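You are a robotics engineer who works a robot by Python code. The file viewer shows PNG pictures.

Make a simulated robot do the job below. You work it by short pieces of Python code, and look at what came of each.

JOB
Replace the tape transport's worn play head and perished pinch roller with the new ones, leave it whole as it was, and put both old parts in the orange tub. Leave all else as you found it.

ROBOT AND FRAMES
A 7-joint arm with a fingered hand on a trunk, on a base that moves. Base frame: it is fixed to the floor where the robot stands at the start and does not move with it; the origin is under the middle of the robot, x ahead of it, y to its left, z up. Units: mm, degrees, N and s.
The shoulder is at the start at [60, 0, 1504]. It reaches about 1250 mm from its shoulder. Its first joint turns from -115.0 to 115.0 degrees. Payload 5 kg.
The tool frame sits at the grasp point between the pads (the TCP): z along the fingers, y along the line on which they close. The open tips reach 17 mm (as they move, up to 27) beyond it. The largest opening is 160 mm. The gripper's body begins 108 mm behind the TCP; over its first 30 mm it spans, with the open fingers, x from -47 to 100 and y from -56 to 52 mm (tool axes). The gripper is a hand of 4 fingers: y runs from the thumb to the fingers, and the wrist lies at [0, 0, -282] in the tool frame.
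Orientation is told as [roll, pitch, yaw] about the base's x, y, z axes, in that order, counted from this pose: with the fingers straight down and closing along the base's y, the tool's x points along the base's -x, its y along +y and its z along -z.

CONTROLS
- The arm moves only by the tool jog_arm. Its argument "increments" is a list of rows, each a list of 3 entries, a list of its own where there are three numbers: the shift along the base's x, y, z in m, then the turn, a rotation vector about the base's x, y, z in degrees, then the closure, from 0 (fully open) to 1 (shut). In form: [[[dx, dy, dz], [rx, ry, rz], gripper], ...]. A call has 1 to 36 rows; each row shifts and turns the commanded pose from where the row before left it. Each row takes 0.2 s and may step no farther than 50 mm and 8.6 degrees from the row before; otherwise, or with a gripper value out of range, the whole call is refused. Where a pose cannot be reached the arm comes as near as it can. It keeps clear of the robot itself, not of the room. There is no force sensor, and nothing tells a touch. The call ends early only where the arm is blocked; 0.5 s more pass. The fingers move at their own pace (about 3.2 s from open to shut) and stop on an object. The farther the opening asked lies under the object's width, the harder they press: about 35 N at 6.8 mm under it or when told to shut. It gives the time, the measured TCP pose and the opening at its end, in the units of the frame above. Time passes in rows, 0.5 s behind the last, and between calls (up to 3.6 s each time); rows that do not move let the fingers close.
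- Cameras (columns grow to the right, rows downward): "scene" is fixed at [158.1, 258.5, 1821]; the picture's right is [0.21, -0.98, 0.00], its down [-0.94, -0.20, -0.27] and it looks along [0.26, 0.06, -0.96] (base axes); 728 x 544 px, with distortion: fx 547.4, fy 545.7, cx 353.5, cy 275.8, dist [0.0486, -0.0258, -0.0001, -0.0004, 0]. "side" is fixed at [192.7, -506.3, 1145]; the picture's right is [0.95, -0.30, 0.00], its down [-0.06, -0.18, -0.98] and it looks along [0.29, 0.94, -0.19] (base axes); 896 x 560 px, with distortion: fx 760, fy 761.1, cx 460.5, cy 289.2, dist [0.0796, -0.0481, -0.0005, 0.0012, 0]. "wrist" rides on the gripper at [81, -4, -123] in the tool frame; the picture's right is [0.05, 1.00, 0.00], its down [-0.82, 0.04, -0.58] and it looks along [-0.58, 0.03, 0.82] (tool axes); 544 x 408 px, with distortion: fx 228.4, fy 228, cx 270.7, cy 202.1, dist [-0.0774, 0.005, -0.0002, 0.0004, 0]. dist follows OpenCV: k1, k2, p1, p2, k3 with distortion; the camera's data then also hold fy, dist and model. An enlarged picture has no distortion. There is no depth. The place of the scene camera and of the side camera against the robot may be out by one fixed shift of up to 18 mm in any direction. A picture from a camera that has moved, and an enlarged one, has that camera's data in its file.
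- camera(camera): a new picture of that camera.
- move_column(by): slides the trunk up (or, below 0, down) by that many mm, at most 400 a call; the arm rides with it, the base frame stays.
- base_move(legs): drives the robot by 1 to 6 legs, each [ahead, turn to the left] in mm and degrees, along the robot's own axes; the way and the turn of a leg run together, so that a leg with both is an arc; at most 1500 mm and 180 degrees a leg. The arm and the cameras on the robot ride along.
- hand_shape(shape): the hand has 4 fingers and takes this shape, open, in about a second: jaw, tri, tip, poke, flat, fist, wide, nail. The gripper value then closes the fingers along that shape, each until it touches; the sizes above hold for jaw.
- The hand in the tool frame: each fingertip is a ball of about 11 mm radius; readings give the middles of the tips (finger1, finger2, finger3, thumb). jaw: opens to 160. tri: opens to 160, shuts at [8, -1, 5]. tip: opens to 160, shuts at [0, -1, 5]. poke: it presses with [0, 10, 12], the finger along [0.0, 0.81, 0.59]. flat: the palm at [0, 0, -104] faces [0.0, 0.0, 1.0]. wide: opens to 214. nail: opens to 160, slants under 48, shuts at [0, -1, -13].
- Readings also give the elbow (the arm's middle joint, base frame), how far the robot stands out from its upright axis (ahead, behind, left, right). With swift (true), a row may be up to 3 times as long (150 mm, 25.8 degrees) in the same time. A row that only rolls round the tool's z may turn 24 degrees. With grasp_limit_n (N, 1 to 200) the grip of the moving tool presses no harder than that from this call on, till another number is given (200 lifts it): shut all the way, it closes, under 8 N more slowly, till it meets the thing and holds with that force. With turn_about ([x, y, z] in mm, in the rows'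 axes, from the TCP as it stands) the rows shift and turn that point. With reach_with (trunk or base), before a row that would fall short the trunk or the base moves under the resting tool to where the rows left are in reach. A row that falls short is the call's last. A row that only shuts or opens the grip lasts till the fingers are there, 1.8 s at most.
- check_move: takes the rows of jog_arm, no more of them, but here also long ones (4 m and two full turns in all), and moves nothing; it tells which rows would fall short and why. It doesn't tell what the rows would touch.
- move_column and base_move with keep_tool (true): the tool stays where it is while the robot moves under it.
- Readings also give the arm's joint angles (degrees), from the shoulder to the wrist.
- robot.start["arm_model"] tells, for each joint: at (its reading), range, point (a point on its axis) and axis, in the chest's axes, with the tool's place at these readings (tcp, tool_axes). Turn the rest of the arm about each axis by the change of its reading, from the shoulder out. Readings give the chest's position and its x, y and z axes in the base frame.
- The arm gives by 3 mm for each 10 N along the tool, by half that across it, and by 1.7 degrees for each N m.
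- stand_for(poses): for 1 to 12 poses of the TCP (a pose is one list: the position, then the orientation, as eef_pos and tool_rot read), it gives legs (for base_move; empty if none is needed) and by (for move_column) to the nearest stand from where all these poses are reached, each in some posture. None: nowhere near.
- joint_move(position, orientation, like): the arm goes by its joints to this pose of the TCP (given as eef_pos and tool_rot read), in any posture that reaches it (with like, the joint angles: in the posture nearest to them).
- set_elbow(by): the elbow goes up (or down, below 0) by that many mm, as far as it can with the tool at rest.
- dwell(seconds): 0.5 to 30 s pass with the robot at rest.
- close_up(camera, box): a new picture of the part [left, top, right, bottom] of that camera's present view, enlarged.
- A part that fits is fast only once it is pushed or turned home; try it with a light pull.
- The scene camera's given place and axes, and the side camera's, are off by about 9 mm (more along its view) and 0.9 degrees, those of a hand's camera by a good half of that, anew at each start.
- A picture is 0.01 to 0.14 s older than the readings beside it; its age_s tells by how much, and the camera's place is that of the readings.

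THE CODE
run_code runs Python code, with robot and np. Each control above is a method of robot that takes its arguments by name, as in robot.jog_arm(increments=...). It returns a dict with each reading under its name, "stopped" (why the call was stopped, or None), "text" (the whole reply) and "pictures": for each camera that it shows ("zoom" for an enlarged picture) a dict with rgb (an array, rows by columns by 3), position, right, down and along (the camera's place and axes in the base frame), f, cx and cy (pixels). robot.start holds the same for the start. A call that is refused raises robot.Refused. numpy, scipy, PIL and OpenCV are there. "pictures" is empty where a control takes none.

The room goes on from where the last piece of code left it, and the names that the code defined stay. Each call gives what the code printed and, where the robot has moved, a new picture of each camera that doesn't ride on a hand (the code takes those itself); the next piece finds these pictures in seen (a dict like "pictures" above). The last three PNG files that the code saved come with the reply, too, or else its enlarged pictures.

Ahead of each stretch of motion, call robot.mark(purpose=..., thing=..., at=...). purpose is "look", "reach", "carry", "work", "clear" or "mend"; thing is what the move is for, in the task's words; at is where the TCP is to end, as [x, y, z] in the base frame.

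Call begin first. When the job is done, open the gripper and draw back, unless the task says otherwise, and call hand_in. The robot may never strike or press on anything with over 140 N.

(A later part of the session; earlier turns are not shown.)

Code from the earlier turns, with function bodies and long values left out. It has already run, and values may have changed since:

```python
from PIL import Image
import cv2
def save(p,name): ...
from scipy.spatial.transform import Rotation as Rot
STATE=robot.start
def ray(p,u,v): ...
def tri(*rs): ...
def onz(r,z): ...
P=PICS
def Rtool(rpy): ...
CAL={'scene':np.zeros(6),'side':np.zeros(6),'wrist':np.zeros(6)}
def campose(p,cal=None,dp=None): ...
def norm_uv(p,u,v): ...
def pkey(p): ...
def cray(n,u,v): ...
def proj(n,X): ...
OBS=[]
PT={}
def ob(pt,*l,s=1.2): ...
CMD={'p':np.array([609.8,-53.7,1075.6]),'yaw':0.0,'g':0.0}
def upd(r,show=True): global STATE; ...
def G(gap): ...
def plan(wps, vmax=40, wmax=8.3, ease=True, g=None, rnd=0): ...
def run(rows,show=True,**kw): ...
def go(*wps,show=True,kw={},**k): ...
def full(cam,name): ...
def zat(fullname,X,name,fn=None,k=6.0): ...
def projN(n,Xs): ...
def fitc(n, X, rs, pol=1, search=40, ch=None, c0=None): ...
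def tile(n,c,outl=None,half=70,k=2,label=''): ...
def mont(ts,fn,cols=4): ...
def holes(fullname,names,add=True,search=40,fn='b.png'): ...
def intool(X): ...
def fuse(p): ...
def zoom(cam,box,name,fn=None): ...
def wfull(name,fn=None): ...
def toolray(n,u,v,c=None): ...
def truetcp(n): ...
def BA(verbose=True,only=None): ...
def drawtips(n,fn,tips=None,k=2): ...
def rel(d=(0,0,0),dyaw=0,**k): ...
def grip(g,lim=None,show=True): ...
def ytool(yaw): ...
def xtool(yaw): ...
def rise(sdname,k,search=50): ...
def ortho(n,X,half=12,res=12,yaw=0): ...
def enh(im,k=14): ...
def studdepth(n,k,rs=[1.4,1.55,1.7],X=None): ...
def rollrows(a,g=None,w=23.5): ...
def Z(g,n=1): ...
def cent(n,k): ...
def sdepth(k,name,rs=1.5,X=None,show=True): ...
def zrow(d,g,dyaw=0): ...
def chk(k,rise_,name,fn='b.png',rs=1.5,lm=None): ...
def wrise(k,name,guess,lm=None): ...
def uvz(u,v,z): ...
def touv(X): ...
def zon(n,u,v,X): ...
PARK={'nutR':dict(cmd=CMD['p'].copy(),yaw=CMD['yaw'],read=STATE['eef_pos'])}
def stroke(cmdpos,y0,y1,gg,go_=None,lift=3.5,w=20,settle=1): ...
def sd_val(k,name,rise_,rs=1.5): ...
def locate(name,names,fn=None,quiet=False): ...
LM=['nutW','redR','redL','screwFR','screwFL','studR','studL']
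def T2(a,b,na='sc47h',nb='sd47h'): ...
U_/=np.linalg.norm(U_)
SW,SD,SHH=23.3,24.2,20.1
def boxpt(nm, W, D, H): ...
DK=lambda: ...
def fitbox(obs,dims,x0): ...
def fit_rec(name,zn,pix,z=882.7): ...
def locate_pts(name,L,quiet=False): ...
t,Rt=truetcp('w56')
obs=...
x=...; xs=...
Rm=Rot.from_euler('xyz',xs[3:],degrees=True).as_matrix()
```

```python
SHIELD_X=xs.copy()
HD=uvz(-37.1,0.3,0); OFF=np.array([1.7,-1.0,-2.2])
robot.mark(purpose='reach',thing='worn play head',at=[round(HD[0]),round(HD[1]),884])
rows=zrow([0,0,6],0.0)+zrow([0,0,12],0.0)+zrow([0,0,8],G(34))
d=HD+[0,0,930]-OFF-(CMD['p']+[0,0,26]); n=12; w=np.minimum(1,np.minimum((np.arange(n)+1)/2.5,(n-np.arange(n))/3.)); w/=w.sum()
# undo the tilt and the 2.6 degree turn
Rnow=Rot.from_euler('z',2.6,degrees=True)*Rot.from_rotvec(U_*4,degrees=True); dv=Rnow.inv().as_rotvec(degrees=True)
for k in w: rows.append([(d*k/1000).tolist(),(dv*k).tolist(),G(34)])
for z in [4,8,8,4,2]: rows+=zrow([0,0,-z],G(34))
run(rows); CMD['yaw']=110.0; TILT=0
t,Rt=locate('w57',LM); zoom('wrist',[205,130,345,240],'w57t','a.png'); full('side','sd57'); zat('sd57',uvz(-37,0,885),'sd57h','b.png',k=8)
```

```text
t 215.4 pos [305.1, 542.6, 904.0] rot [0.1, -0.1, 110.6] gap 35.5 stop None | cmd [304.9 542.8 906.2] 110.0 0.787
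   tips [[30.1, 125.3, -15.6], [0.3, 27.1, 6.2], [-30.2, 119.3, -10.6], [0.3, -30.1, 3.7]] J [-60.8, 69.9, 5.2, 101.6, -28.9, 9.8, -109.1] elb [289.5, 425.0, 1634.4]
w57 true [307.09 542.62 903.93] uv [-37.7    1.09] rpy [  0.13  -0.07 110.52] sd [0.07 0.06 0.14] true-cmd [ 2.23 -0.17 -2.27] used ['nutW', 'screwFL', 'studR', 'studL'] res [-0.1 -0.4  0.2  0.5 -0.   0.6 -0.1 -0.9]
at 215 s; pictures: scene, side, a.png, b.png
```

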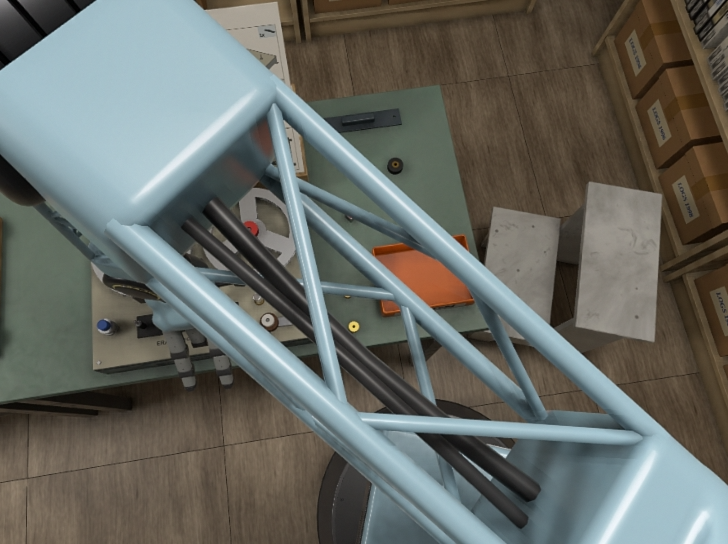

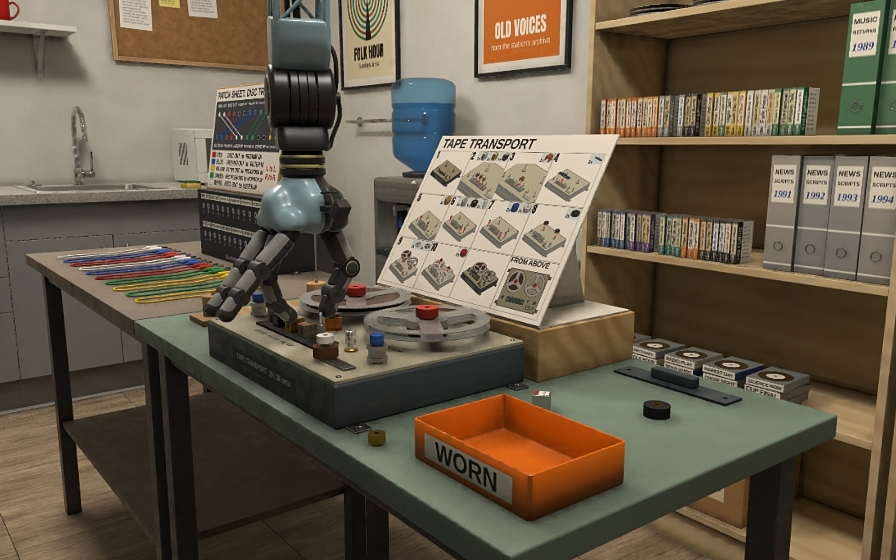

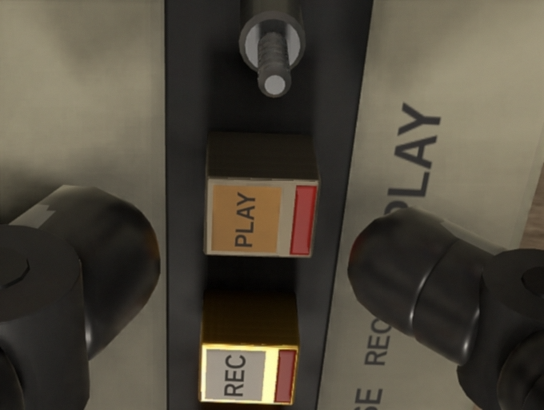

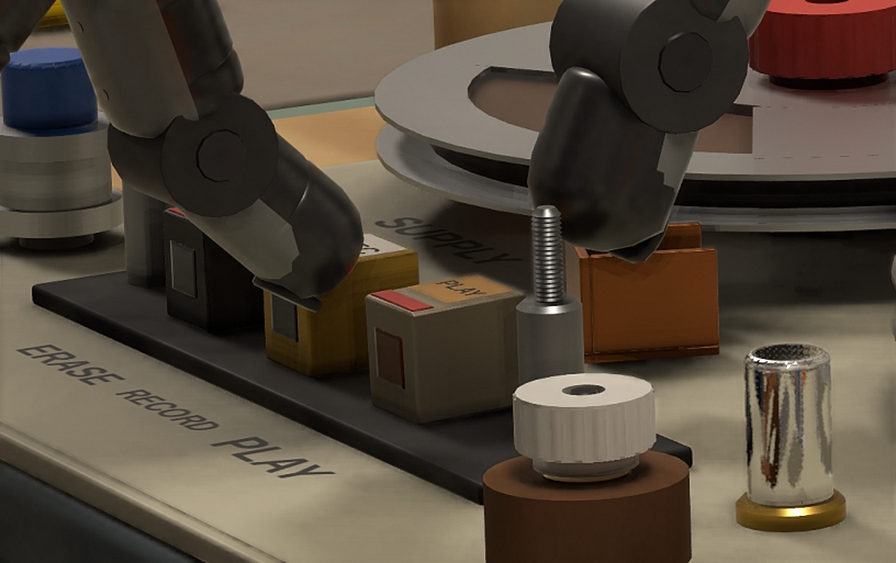

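```python
cs=np.array([touv(onz(cray('w57t',a,b),882.6)) for a,b in [(206,177),(319,180),(312,258),(204,255)]]); print(cs.round(2),cs.mean(0))
d=uvz(cs[:,0].mean(),cs[:,1].mean()+.4,884.2)-t
run(plan([(CMD['p']+d,110.0)],vmax=8)+Z(G(34))+Z(G(14)),grasp_limit_n=22)
t,Rt=locate('w58',LM); zoom('wrist',[205,160,345,240],'w58t','a.png'); full('side','sd58'); zat('sd58',uvz(-37,0,880),'sd58h',k=10)
PARK['head_grip']=dict(cmd=CMD['p'].copy(),t=t,Rt=Rt)
robot.mark(purpose='work',thing='worn play head (pull it off its peg)',at=[round(HD[0]),round(HD[1]),902])
run([[[0,0,z/1000],[0,0,0],CMD['g']] for z in [1,2,2,3,3,4,3,2]])
t,Rt=locate('w59',LM); zoom('wrist',[205,130,345,240],'w59t','c.png'); full('side','sd59'); zat('sd59',uvz(-37,0,880),'sd59h','b.png',k=10)
```

```text
[[-28.47  10.47 882.6 ]
 [-27.94 -10.92 882.6 ]
 [-45.91 -11.33 882.6 ]
 [-46.36  10.46 882.6 ]] [-37.16914803  -0.33031694 882.6       ]
t 218.0 pos [306.2, 539.7, 883.3] rot [0.2, -0.1, 110.6] gap 20.5 stop None | cmd [304.1 541.9 886.5] 110.0 0.912
   tips [[30.0, 113.2, -4.1], [0.3, 17.9, 4.8], [-30.6, 112.4, -4.6], [-0.4, -20.6, 3.1]] J [-61.1, 72.1, 4.7, 100.3, -29.3, 8.8, -108.7] elb [290.5, 432.3, 1614.4]
w58 true [306.84 540.49 883.23] uv [-35.79   0.11] rpy [  0.24  -0.08 110.54] sd [0.06 0.05 0.11] true-cmd [ 2.75 -1.45 -3.25] used ['nutW', 'screwFL', 'studR', 'studL'] res [-0.3 -0.4 -0.3  0.6  0.3  0.7  0.1 -1. ]
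t 220.1 pos [304.8, 541.3, 903.5] rot [0.1, -0.1, 110.6] gap 20.4 stop None | cmd [304.1 541.9 906.5] 110.0 0.912
   tips [[31.0, 100.4, 2.9], [0.3, 17.9, 4.8], [-30.7, 95.2, 3.9], [-0.4, -20.6, 3.1]] J [-60.9, 69.8, 5.1, 102.0, -29.4, 9.5, -108.5] elb [289.9, 422.4, 1634.7]
w59 true [305.49 541.14 903.97] uv [-36.87  -0.93] rpy [  0.12  -0.11 110.54] sd [0.07 0.06 0.14] true-cmd [ 1.4 -0.8 -2.5] used ['nutW', 'screwFL', 'studR', 'studL'] res [-0.1 -0.4 -0.1  0.3  0.2  0.7 -0.3 -0.8]
at 220 s; pictures: scene, side, a.png, c.png, b.png
```

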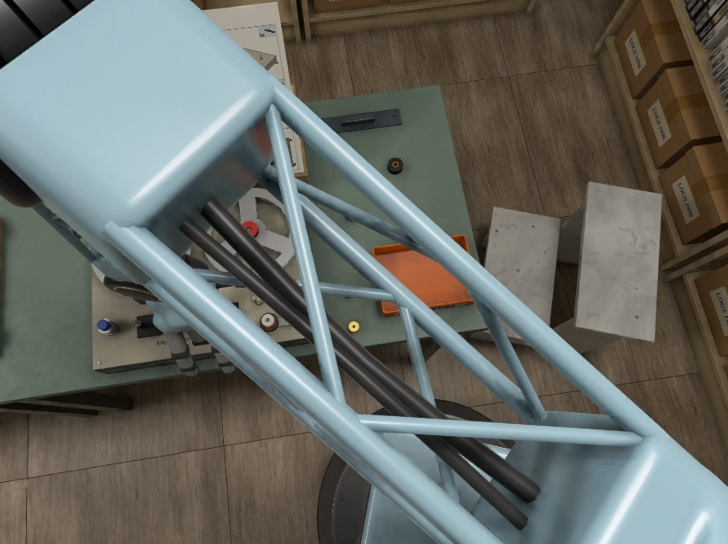

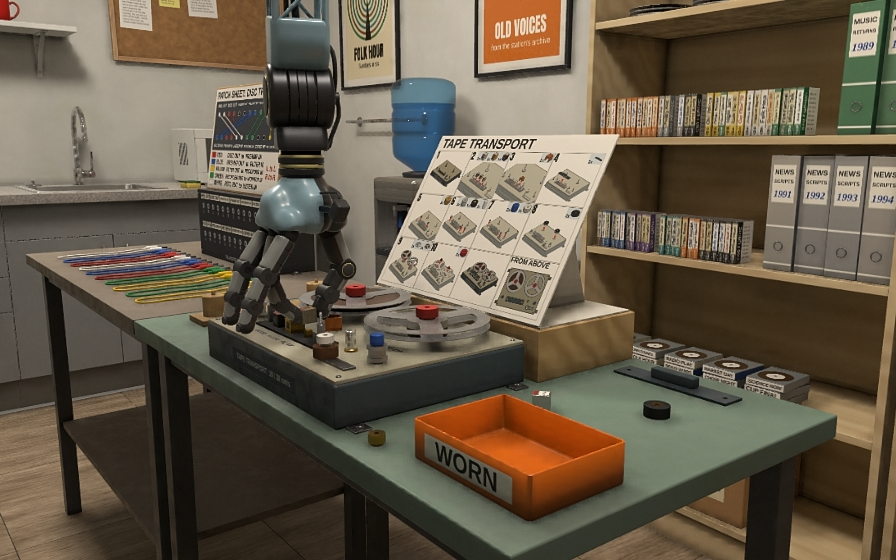

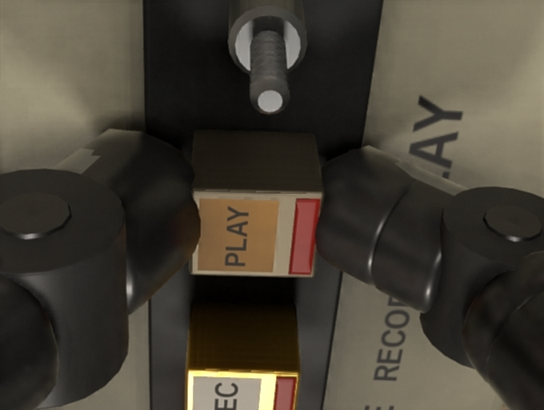

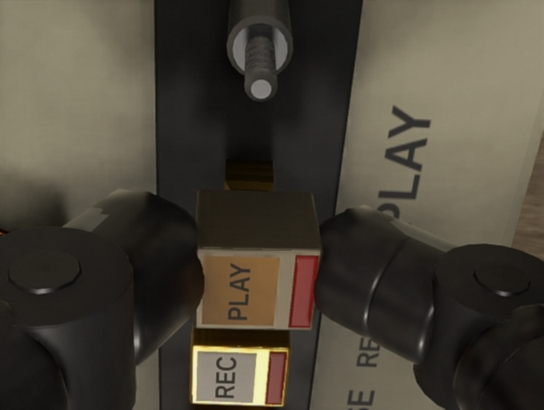

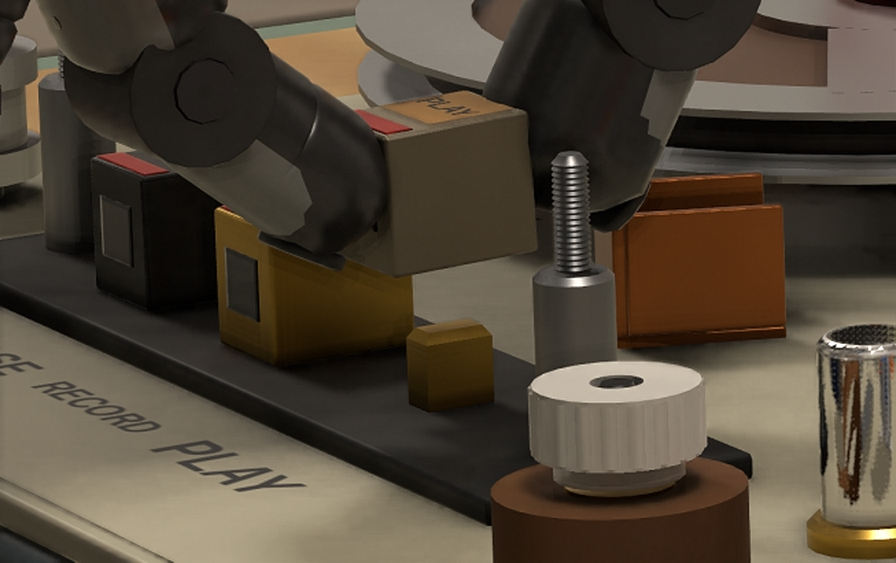

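```python
for nm,(a,b) in {'pegFRb':(430,411),'pegBRb':(494,402),'pegFLb':(409,402)}.items(): print(nm,touv(onz(cray('sd59h',a,b),862.9)).round(1))
print('peg base wrist',[touv(onz(cray('w59t',a,b),862.9)).round(1) for a,b in [(227,160),(273,162)]])
print('peg top',touv(zon('sd59h',480,323,uvz(-35.3,3.2,0))).round(1),touv(zon('sd59h',430,346,uvz(-33.7,-5,0))).round(1))
TB=uvz(340,22,0)
robot.mark(purpose='carry',thing='worn play head (to the orange tub)',at=[round(TB[0]),round(TB[1]),824])
go((CMD['p']*[1,1,0]+[0,0,948],105),(TB+[0,0,948]-OFF,-55),(TB+[0,0,875]-OFF,-69.6),rnd=30,vmax=36)
wfull('w60','a.png'); full('side','sd60'); zat('sd60',TB+[30,0,850],'sd60h','b.png',k=3)
```

```text
pegFRb [-34.   -4.7 862.9]
pegBRb [-33.1   4.6 862.9]
pegFLb [-40.3  -4.7 862.9]
peg base wrist [array([-34.3,   4.7, 862.9]), array([-34.3,  -5.1, 862.9])]
peg top [-35.    3.8 873.9] [-33.5  -4.6 872.2]
t 225.4 pos [458.5, 195.8, 874.6] rot [0.4, -0.2, -69.2] gap 20.4 stop None | cmd [457.  197.1 877.2] -69.6 0.912
   tips [[31.0, 100.4, 2.9], [0.3, 17.9, 4.8], [-30.7, 95.2, 3.9], [-0.4, -20.6, 3.1]] J [-16.7, 72.5, 9.0, 119.2, 36.6, -14.8, -36.8] elb [526.4, 149.5, 1614.5]
at 225 s; pictures: scene, side, a.png, b.png
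```

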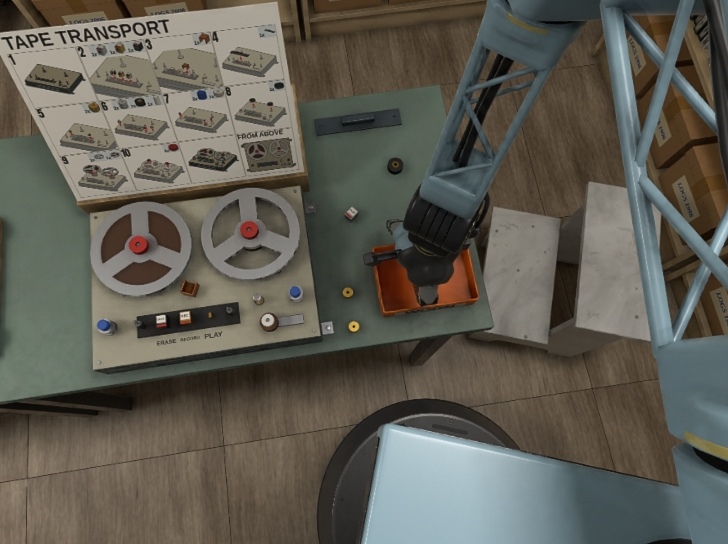

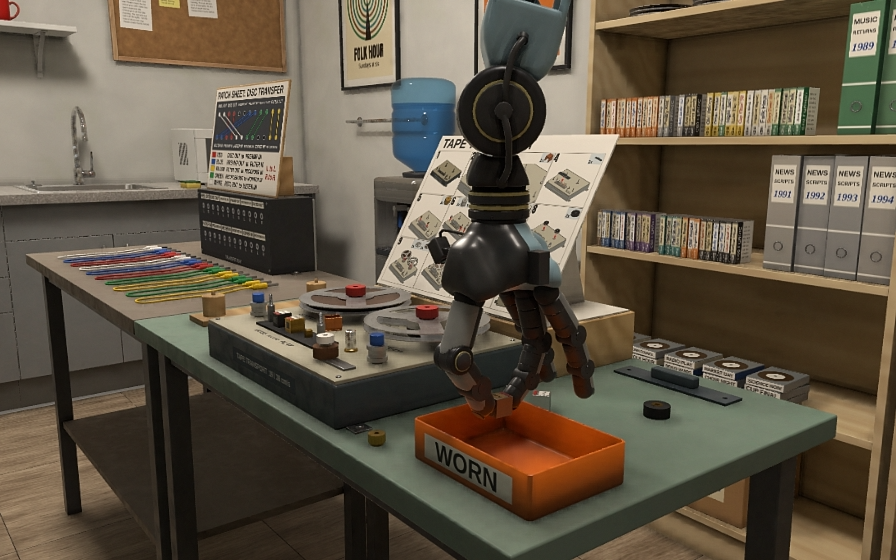

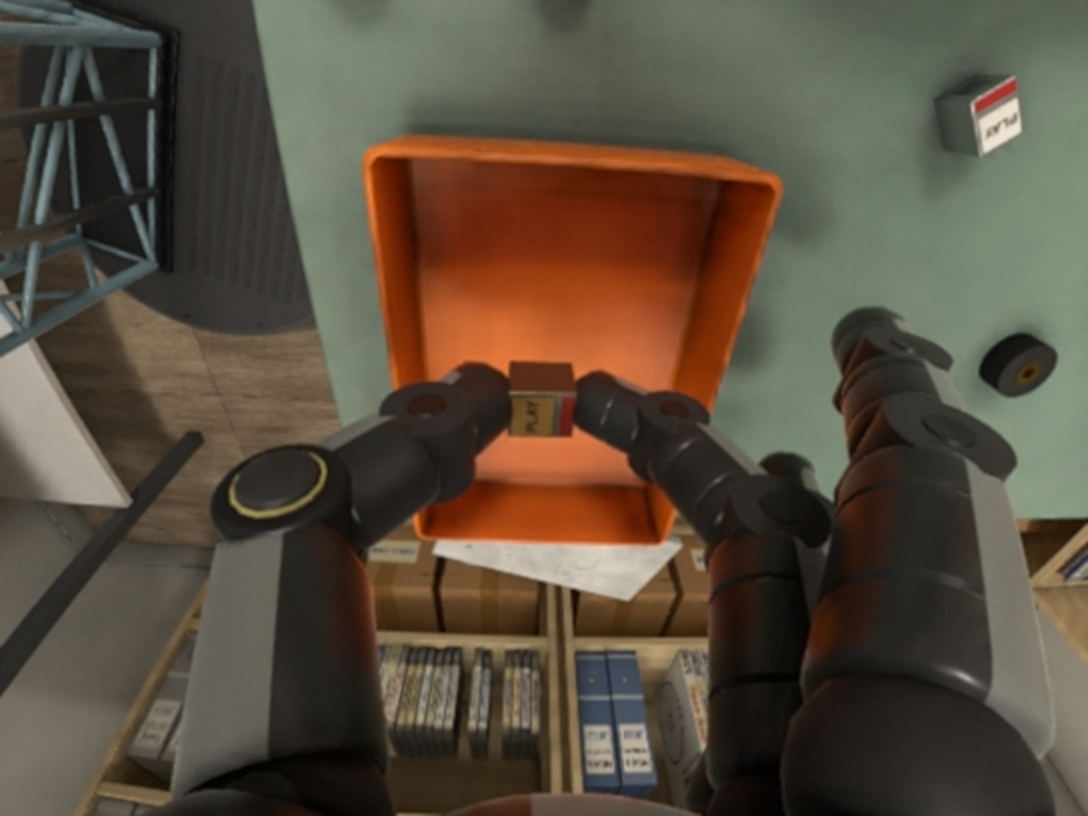

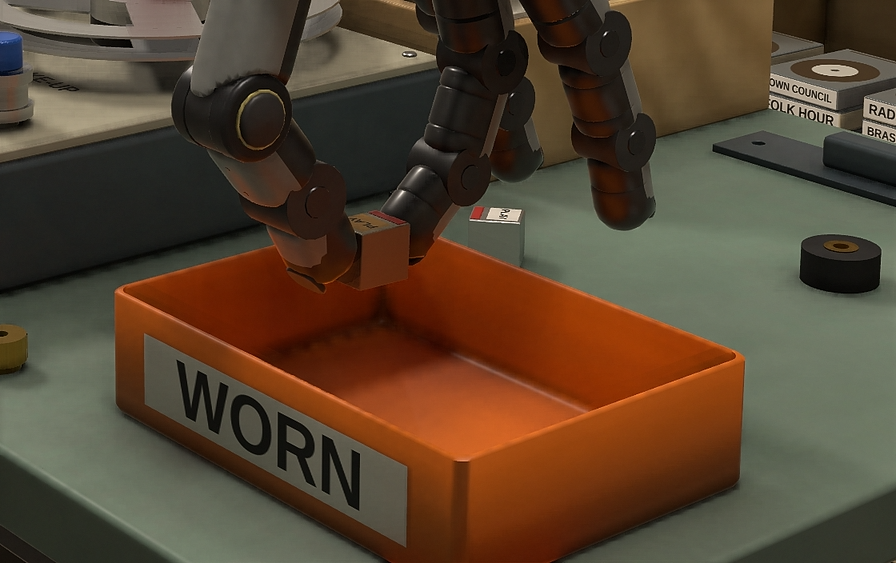

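```python
t,Rt=truetcp('w60'); print(touv(t))
for nm,pp in [('back',[(778,195),(724,380),(668,535)]),('front',[(365,165),(393,385),(417,530)]),('left',[(385,148),(760,176)])]:
    print(nm,[touv(onz(cray('w60',a/2-.25,b/2-.25),843))[:2].round(1).tolist() for a,b in pp])
print(T2((779/2,180/2),(435,240),'w60','sd60h'),T2((368/2,152/2),(116,288),'w60','sd60h'))
zat('w60',PT['headFR'],'w60h','a.png')
h=holes('w60',['roller'],fn='c.png')
full('scene','sc60'); zat('sc60',PT['headFR']+[8,3,0],'sc60h','b.png',k=12)
```

```text
[340.02799532  21.37351764 874.89802102]
back [[274.5, 92.2], [343.3, 94.1], [438.0, 93.1]]
front [[274.0, -34.9], [352.8, -35.5], [440.3, -35.0]]
left [[269.2, -28.3], [269.6, 84.7]]
(array([275.6, 104.6, 829.8]), 6.87) (array([270.1, -33.7, 843.5]), 0.57)
roller [344.6 207.8] pred [350.7 207.8] r 3.19 score 0.59
at 225 s; pictures: a.png, c.png, b.png
```

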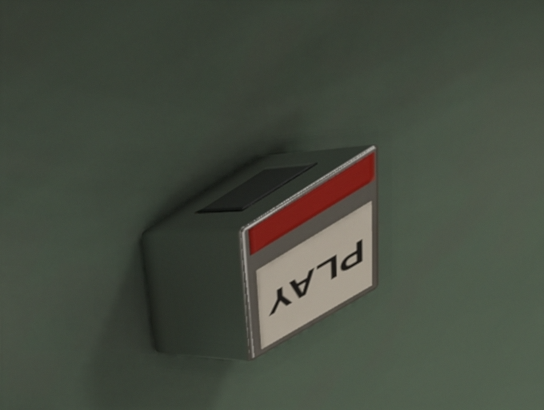

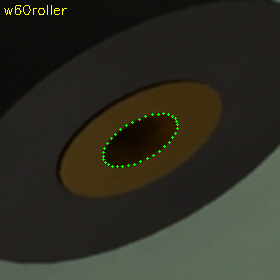

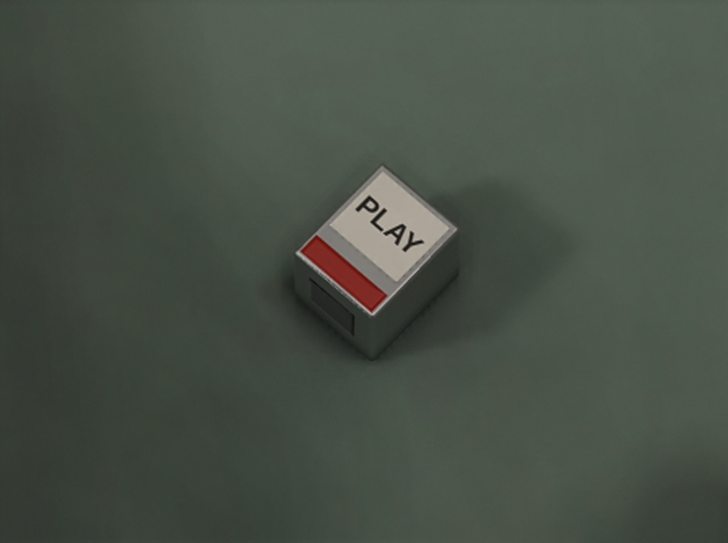

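```python
d=uvz(340,28.5,823.3)-t
go((CMD['p']+d*[1,1,.25],-69.6),(CMD['p']+d,-69.6),vmax=14,rnd=6)
robot.mark(purpose='clear',thing='worn play head (in the orange tub)',at=[465,198,880])
grip(G(29))
wfull('w61'); zoom('wrist',[160,120,400,300],'w61t','a.png')
ob('headFR',('w60h',241,228),('sc60h',373,316),s=2); ob('headFL',('w60h',377,144),('sc60h',294,253),s=2); ob('headBL',('w60h',378,287),('sc60h',383,163),s=2); ob('headBR',('w60h',252,361),('sc60h',458,227),s=2)
keep={k:PT[k].copy() for k in PT}; CAL0={k:v.copy() for k,v in CAL.items()}
for k in ['headFR','headFL','headBL','headBR']:
    X,e=tri(*[cray(*o[1:4]) for o in OBS if o[0]==k and o[1]!='w0']); PT[k]=X; print(k,touv(X).round(1),np.round(e,1))
NH=np.mean([PT[k] for k in ['headFR','headFL','headBL','headBR']],0); fr=(PT['headFR']+PT['headFL']-PT['headBR']-PT['headBL']); rt=(PT['headFR']+PT['headBR']-PT['headFL']-PT['headBL'])
print(NH,touv(NH),np.degrees(np.arctan2(fr[1],fr[0])),np.degrees(np.arctan2(rt[1],rt[0]))-90+360)
```

```text
t 226.8 pos [465.3, 199.7, 823.6] rot [0.4, -0.2, -69.1] gap 20.4 stop None | cmd [463.7 199.6 825.6] -69.6 0.912
   tips [[31.0, 100.4, 2.9], [0.3, 17.9, 4.8], [-30.7, 95.2, 3.9], [-0.4, -20.6, 3.1]] J [-16.0, 78.4, 9.3, 113.5, 37.4, -15.3, -39.1] elb [534.4, 143.8, 1555.0]
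t 228.4 pos [465.2, 199.7, 824.0] rot [0.5, -0.2, -69.1] gap 27.4 stop None | cmd [463.7 199.6 825.6] -69.6 0.819
   tips [[29.6, 119.9, -11.7], [-0.4, 24.9, 5.6], [-29.9, 118.9, -9.0], [1.2, -26.9, 3.5]] J [-15.9, 78.4, 9.3, 113.6, 37.3, -15.4, -39.1] elb [534.4, 143.8, 1555.0]
headFR [239.3 165.8 818.5] [0.4 0.1 0.3 0.4]
headFL [228.5 179.2 818.5] [0.3 0.3 0.4 0.4]
headBL [245.2 192.6 818.7] [0.4 0.1 0.3 0.4]
headBR [255.8 179.8 818.4] [0.3 0.3 0.6 0.2]
[571.94293753 342.67878109 818.50721282] [242.21494154 179.34434118 818.50721282] 149.92127384421897 149.81786691324035
at 228 s; pictures: scene, side, a.png
```

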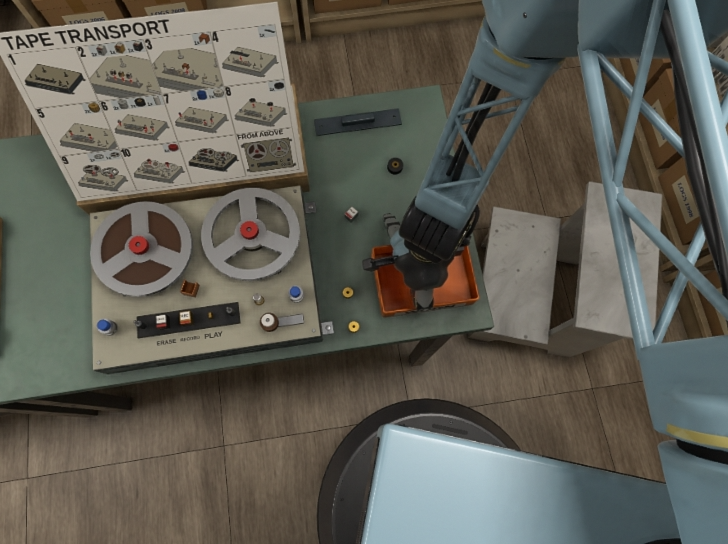

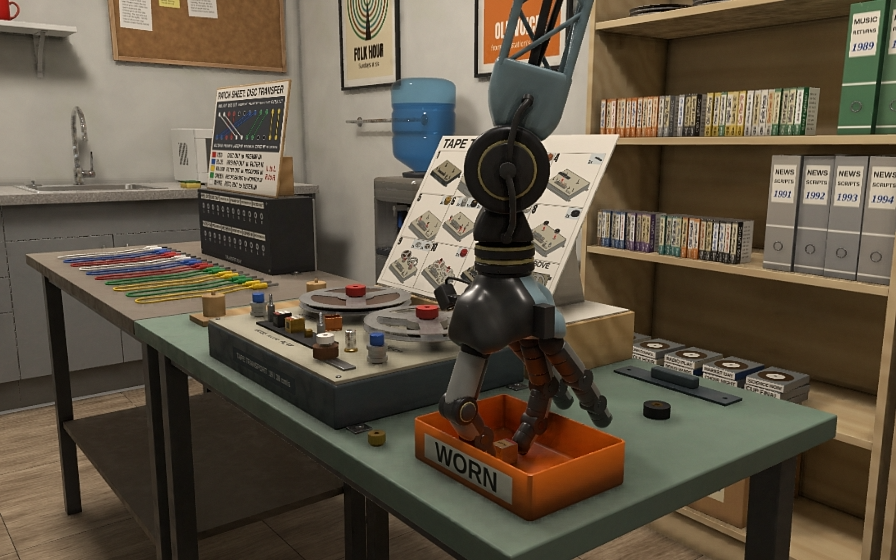

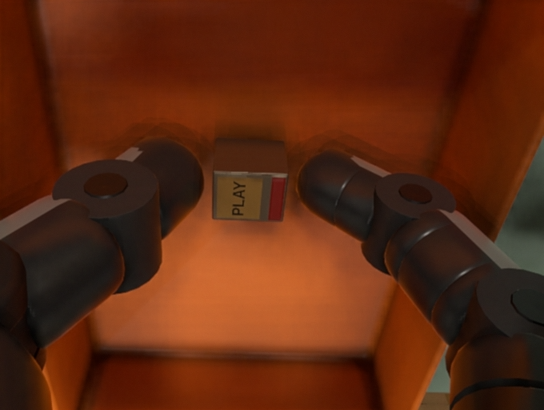

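```python
full('scene','c0'); full('side','s0')
Image.fromarray(P['c0']['rgb']).save('a.png'); Image.fromarray(P['s0']['rgb']).save('b.png')
```

```text
at 228 s; pictures: a.png, b.png
```

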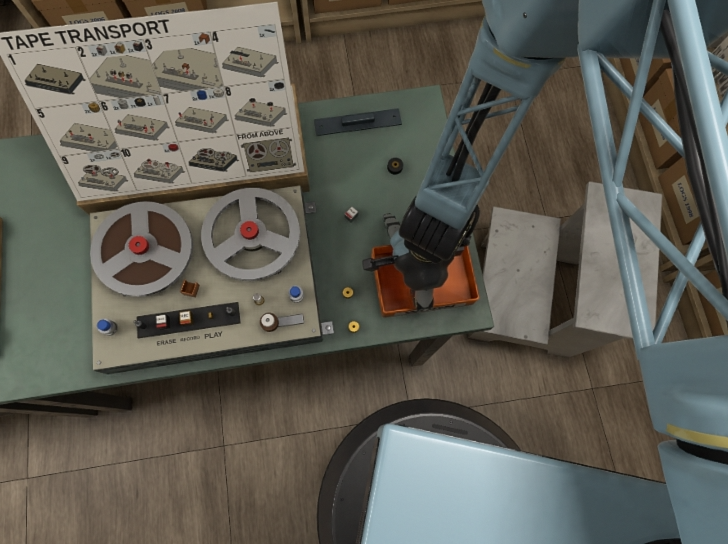

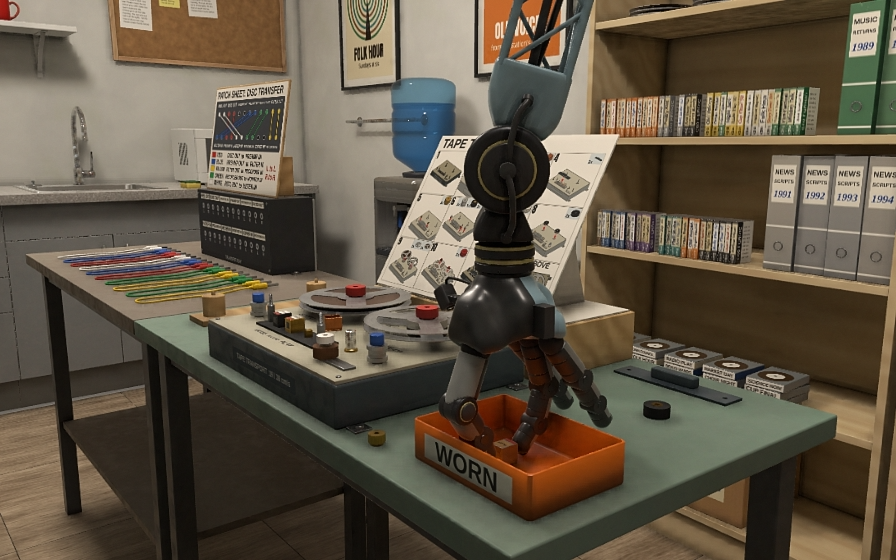

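```python
tgt=np.array([NH[0],NH[1],846.])-[1.5,-0.5,-2]
robot.mark(purpose='reach',thing='new play head',at=[float(NH[0]),float(NH[1]),819.5])
p0=CMD['p'].copy()
rows=plan([(p0+[0,0,30],-69.6),(p0+[0,0,62],-72),((tgt+[-25,-33,36]),-112),(tgt,-120.5)],vmax=38,rnd=18)
for i,r in enumerate(rows):
    if i>=3: r[2]=G(36)
print(len(rows)); run(rows)
wfull('w60','a.png'); zat('w60',NH-[0,0,8],'w60h','b.png',k=4)
full('side','s60'); zat('s60',NH,'s60h','c.png')
```

```text
10
t 231.2 pos [572.6, 342.5, 846.1] rot [0.2, 0.0, -120.1] gap 35.8 stop None | cmd [570.4 343.2 848. ] -120.5 0.775
   tips [[29.3, 121.9, -12.2], [0.0, 29.2, 6.9], [-29.6, 125.2, -15.0], [0.6, -31.3, 4.0]] J [-48.1, 79.1, -17.9, 93.5, 66.0, 19.0, 10.2] elb [399.1, 363.1, 1560.0]
at 231 s; pictures: scene, side, a.png, b.png, c.png
```

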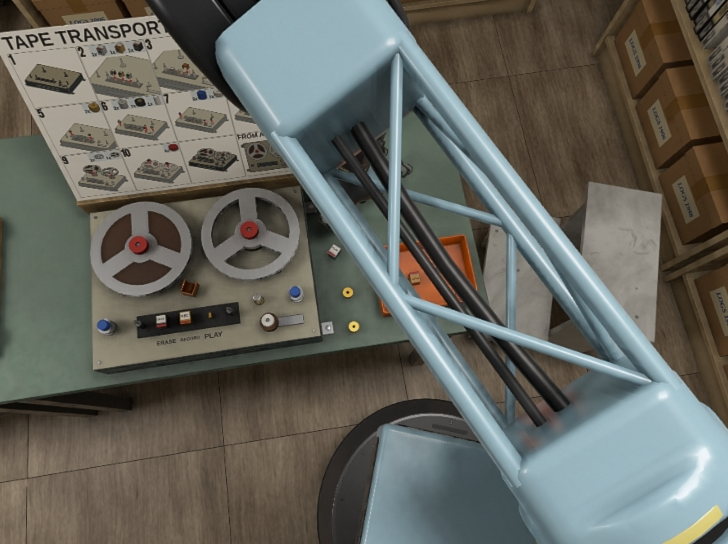

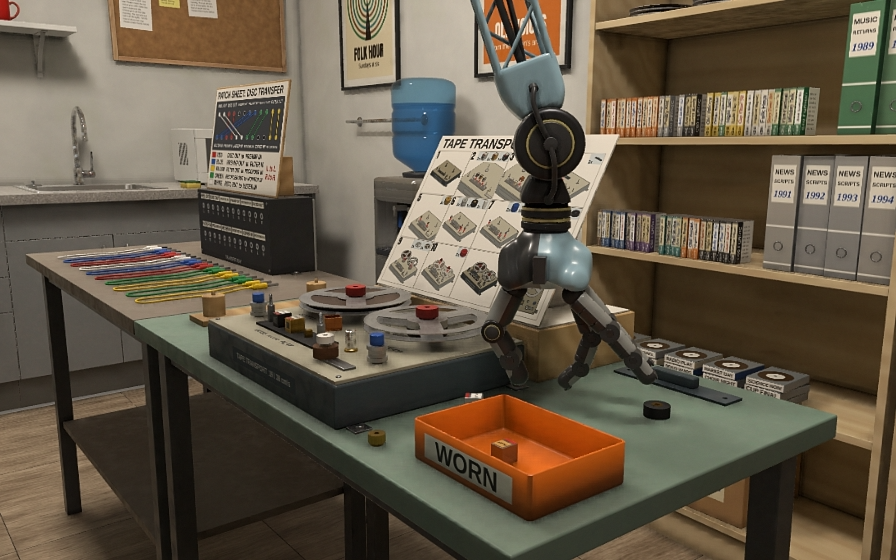

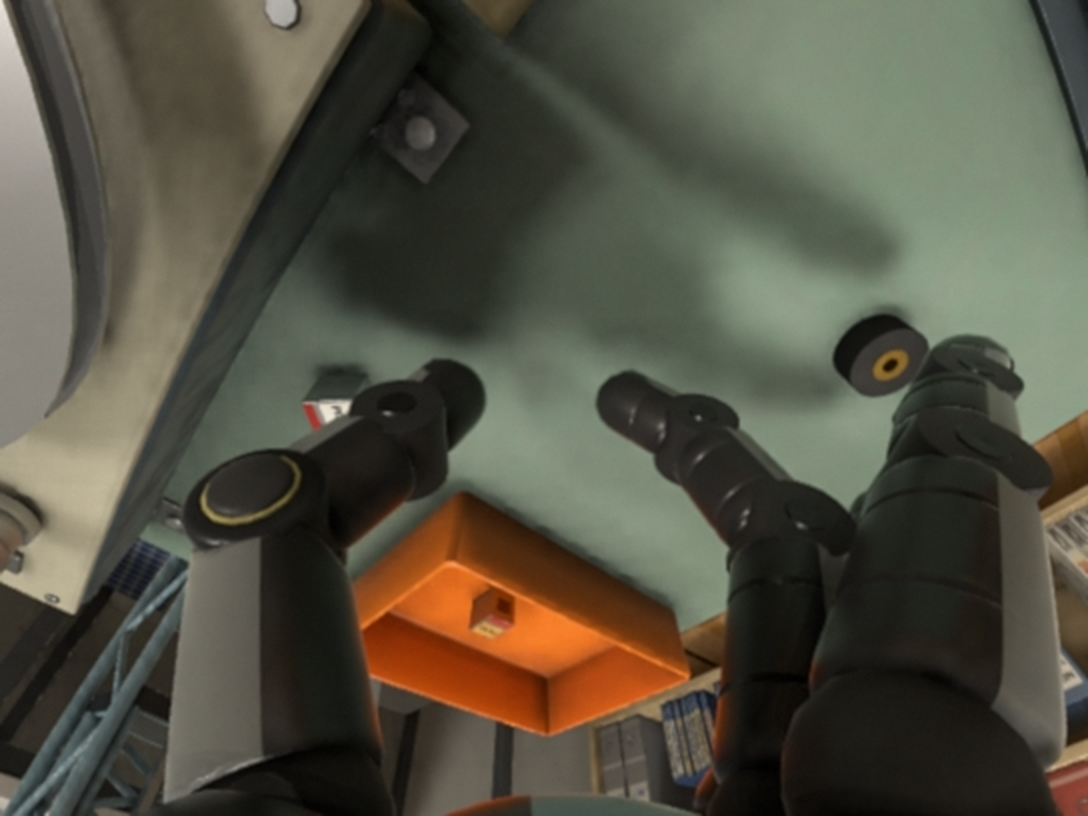

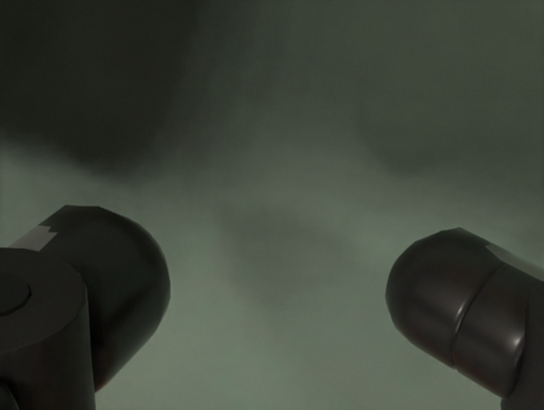

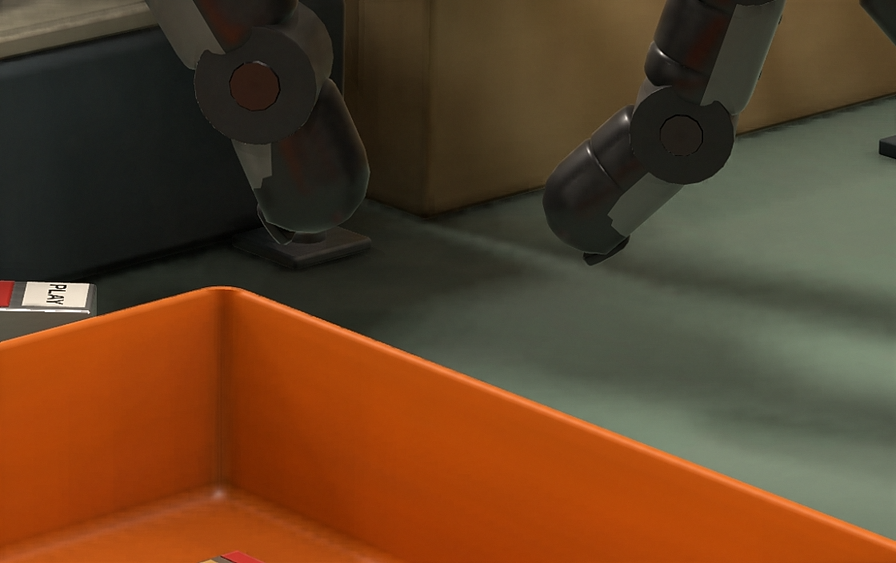

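```python
print(STATE['text'][:1500] if STATE.get('text') else None)
full('scene','c60')
X=onz(cray('c60',335,250),818.5); print(X,touv(X))
zat('c60',X,'c60h','a.png'); zat('s60',X,'s60h','b.png'); zat('w60',X-[0,0,8],'w60h','c.png',k=5)
print(touv(onz(cray('c0',352,213),818.5)))
```

```text
t: 231.2
eef_pos: [572.6, 342.5, 846.1]
tool_rot: [0.2, 0.0, -120.1]
finger_gap: 35.8
shape: tip
fingertips: [[29.3, 121.9, -12.2], [0.0, 29.2, 6.9], [-29.6, 125.2, -15.0], [0.6, -31.3, 4.0]]
joint angles: [-48.1, 79.1, -17.9, 93.5, 66.0, 19.0, 10.2]
elbow: [399.1, 363.1, 1560.0]
joints allow a turn about the tool's z of: [170.0, -290.0]
trunk travel left (down, up): [-859.0, 131.0]
robot x, y, heading: [-4.9, -0.9, 0.3]
stands out: [713.0, 310.0, 449.0, 350.0]
chest position: [-1.1, 1.5, 1503.1]
chest axes: [[1.0, 0.0049, -0.0001], [-0.0049, 1.0, -0.0005], [0.0001, 0.0005, 1.0]]
[488.83196258 357.81758325 818.5       ] [198.97971218 106.76795088 818.5       ]
[243.09807655 178.55251795 818.5       ]
at 231 s; pictures: a.png, b.png, c.png
```

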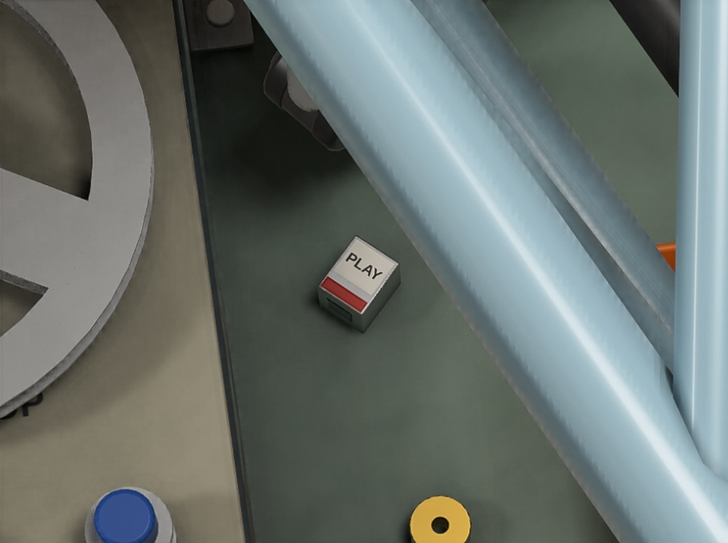

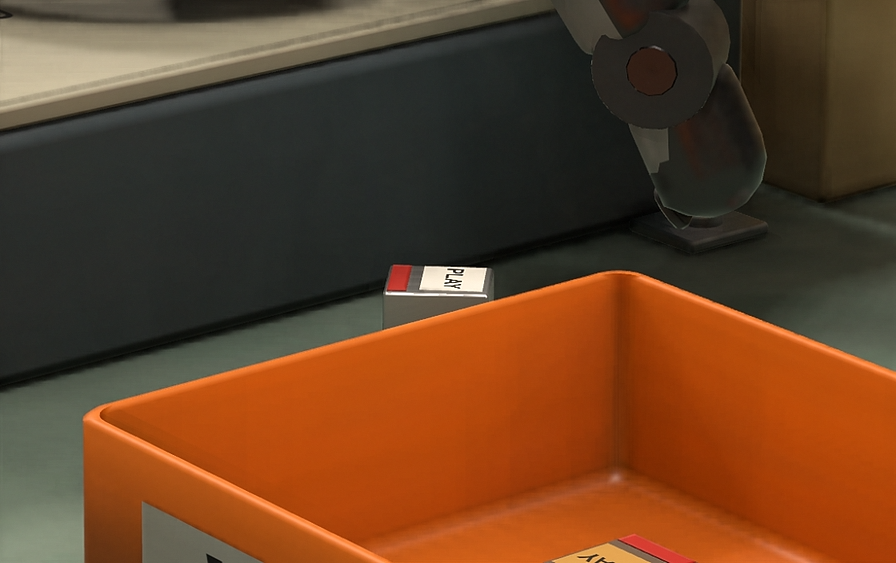

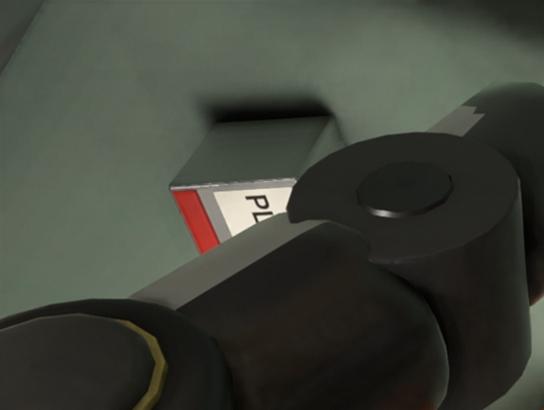

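```python
obs=[('TBL','c60h',357,237),('TBR','c60h',399.5,263),('TFR','c60h',361,314.5),('TFL','c60h',318.5,287),
     ('TFR','s60h',384.5,294),('TBR','s60h',493.5,296),('TBL','s60h',493,267),('TFL','s60h',388,264.5),('TFL','w60h',168,187),('BFL','w60h',214,122),('BBL','w60h',333,115)]
x=fitbox(obs,(17.8,21.6,19.7),[199,107,818.5,0,0,-35])
NH2=x
Xs=[onz(cray('c60h',a,b),818.5) for nm,n,a,b in obs[:4]]
print([touv(X).round(1) for X in Xs], np.mean([touv(X) for X in Xs],0))
# others unchanged?
ts=[]
for k,X in [('nR',PARK['nutR']['X']),('nL',PARK['nutL']['X'])]:
    zat('c60',X,'c60'+k); c,r,o,s=fitc('c60'+k,X,[2.7,3.0]); print(k,touv(X).round(1),touv(onz(cray('c60'+k,*c),X[2])).round(1),s)
zat('w60',PT['roller'],'w60r'); c,r,o,s=fitc('w60r',PT['roller'],[2.9,3.2]); print(touv(PT['roller']),touv(onz(cray('w60r',*c),814)),r,s)
for nm,px in [('blockFR_bottom',(428,215))]:
    pass
print('block corner',touv(onz(cray('s60h',823,201),799)))
```

```text
box uvz [196.86 106.13 818.35] rot(u,v,z) [  0.3   1.1 -42.6] res 4.4
[array([198.4, 118.7, 818.5]), array([210.9, 107.8, 818.5]), array([196. ,  92.3, 818.5]), array([183.7, 103.6, 818.5])] [197.25064725 105.60500354 818.5       ]
nR [212.5 -46.6 811.9] [212.7 -46.4 811.9] 1.630026586878036
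nL [210.9  20.7 811.9] [211.2  20.8 811.9] 1.531447685652834
[346.67245529 273.34203321 813.96888322] [345.8818776  274.28187264 814.        ] 3.244607165886743 1.0066689710854453
block corner [164.09678817 248.78486744 799.        ]
at 231 s; pictures: 603_zoom.png, 604_zoom.png, 605_zoom.png
```

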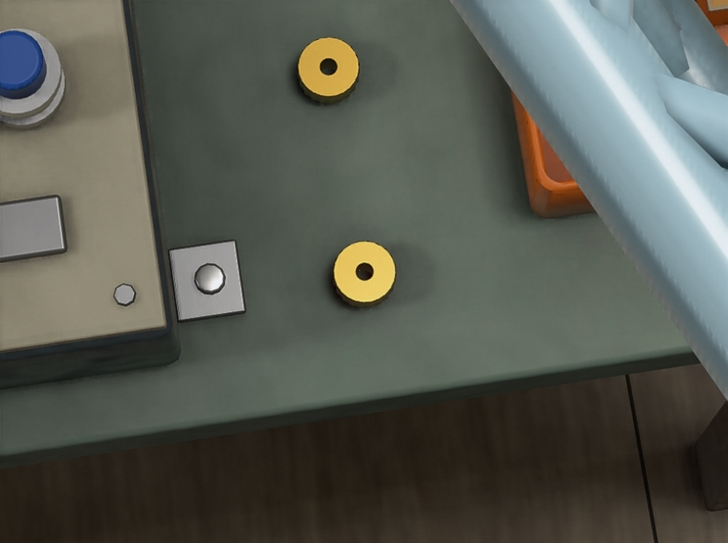

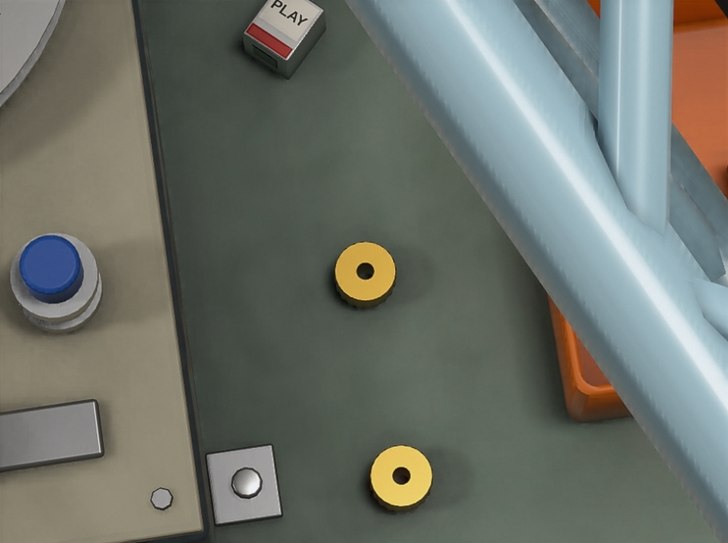

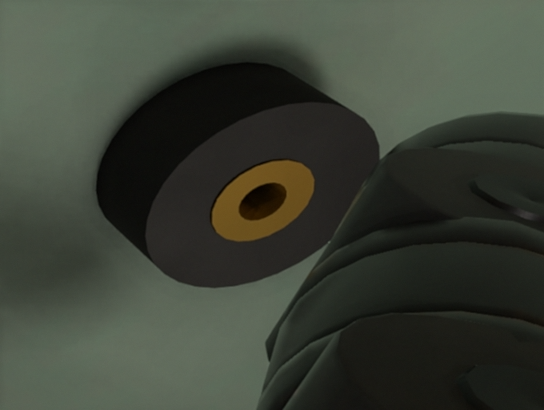

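```python
t,Rt=truetcp('w60')
X=t+Rt@[0,20,-50]; zat('s60',X,'s60p',k=3.2)
im=Image.fromarray(P['s60p']['rgb']).resize((1792,1120),Image.BICUBIC); im=np.array(im)
im=(255*(im/255.)**.7).astype(np.uint8)
for y in range(-120,141,10):
    a,b=projN('s60p',[t+Rt@[0,y,-130],t+Rt@[0,y,30]])*2+.5
    cv2.line(im,tuple(a.astype(int)),tuple(b.astype(int)),(0,255,255) if y%50==0 else (0,130,130),1); cv2.putText(im,str(y),tuple(b.astype(int)),0,.5,(255,255,0),1)
for z in range(-130,31,10):
    a,b=projN('s60p',[t+Rt@[0,-120,z],t+Rt@[0,140,z]])*2+.5
    cv2.line(im,tuple(a.astype(int)),tuple(b.astype(int)),(0,255,255) if z%50==0 else (0,130,130),1); cv2.putText(im,str(z),tuple((a-[35,0]).astype(int)),0,.5,(255,255,0),1)
Image.fromarray(im).save('a.png')
```

```text
at 231 s; pictures: a.png
```

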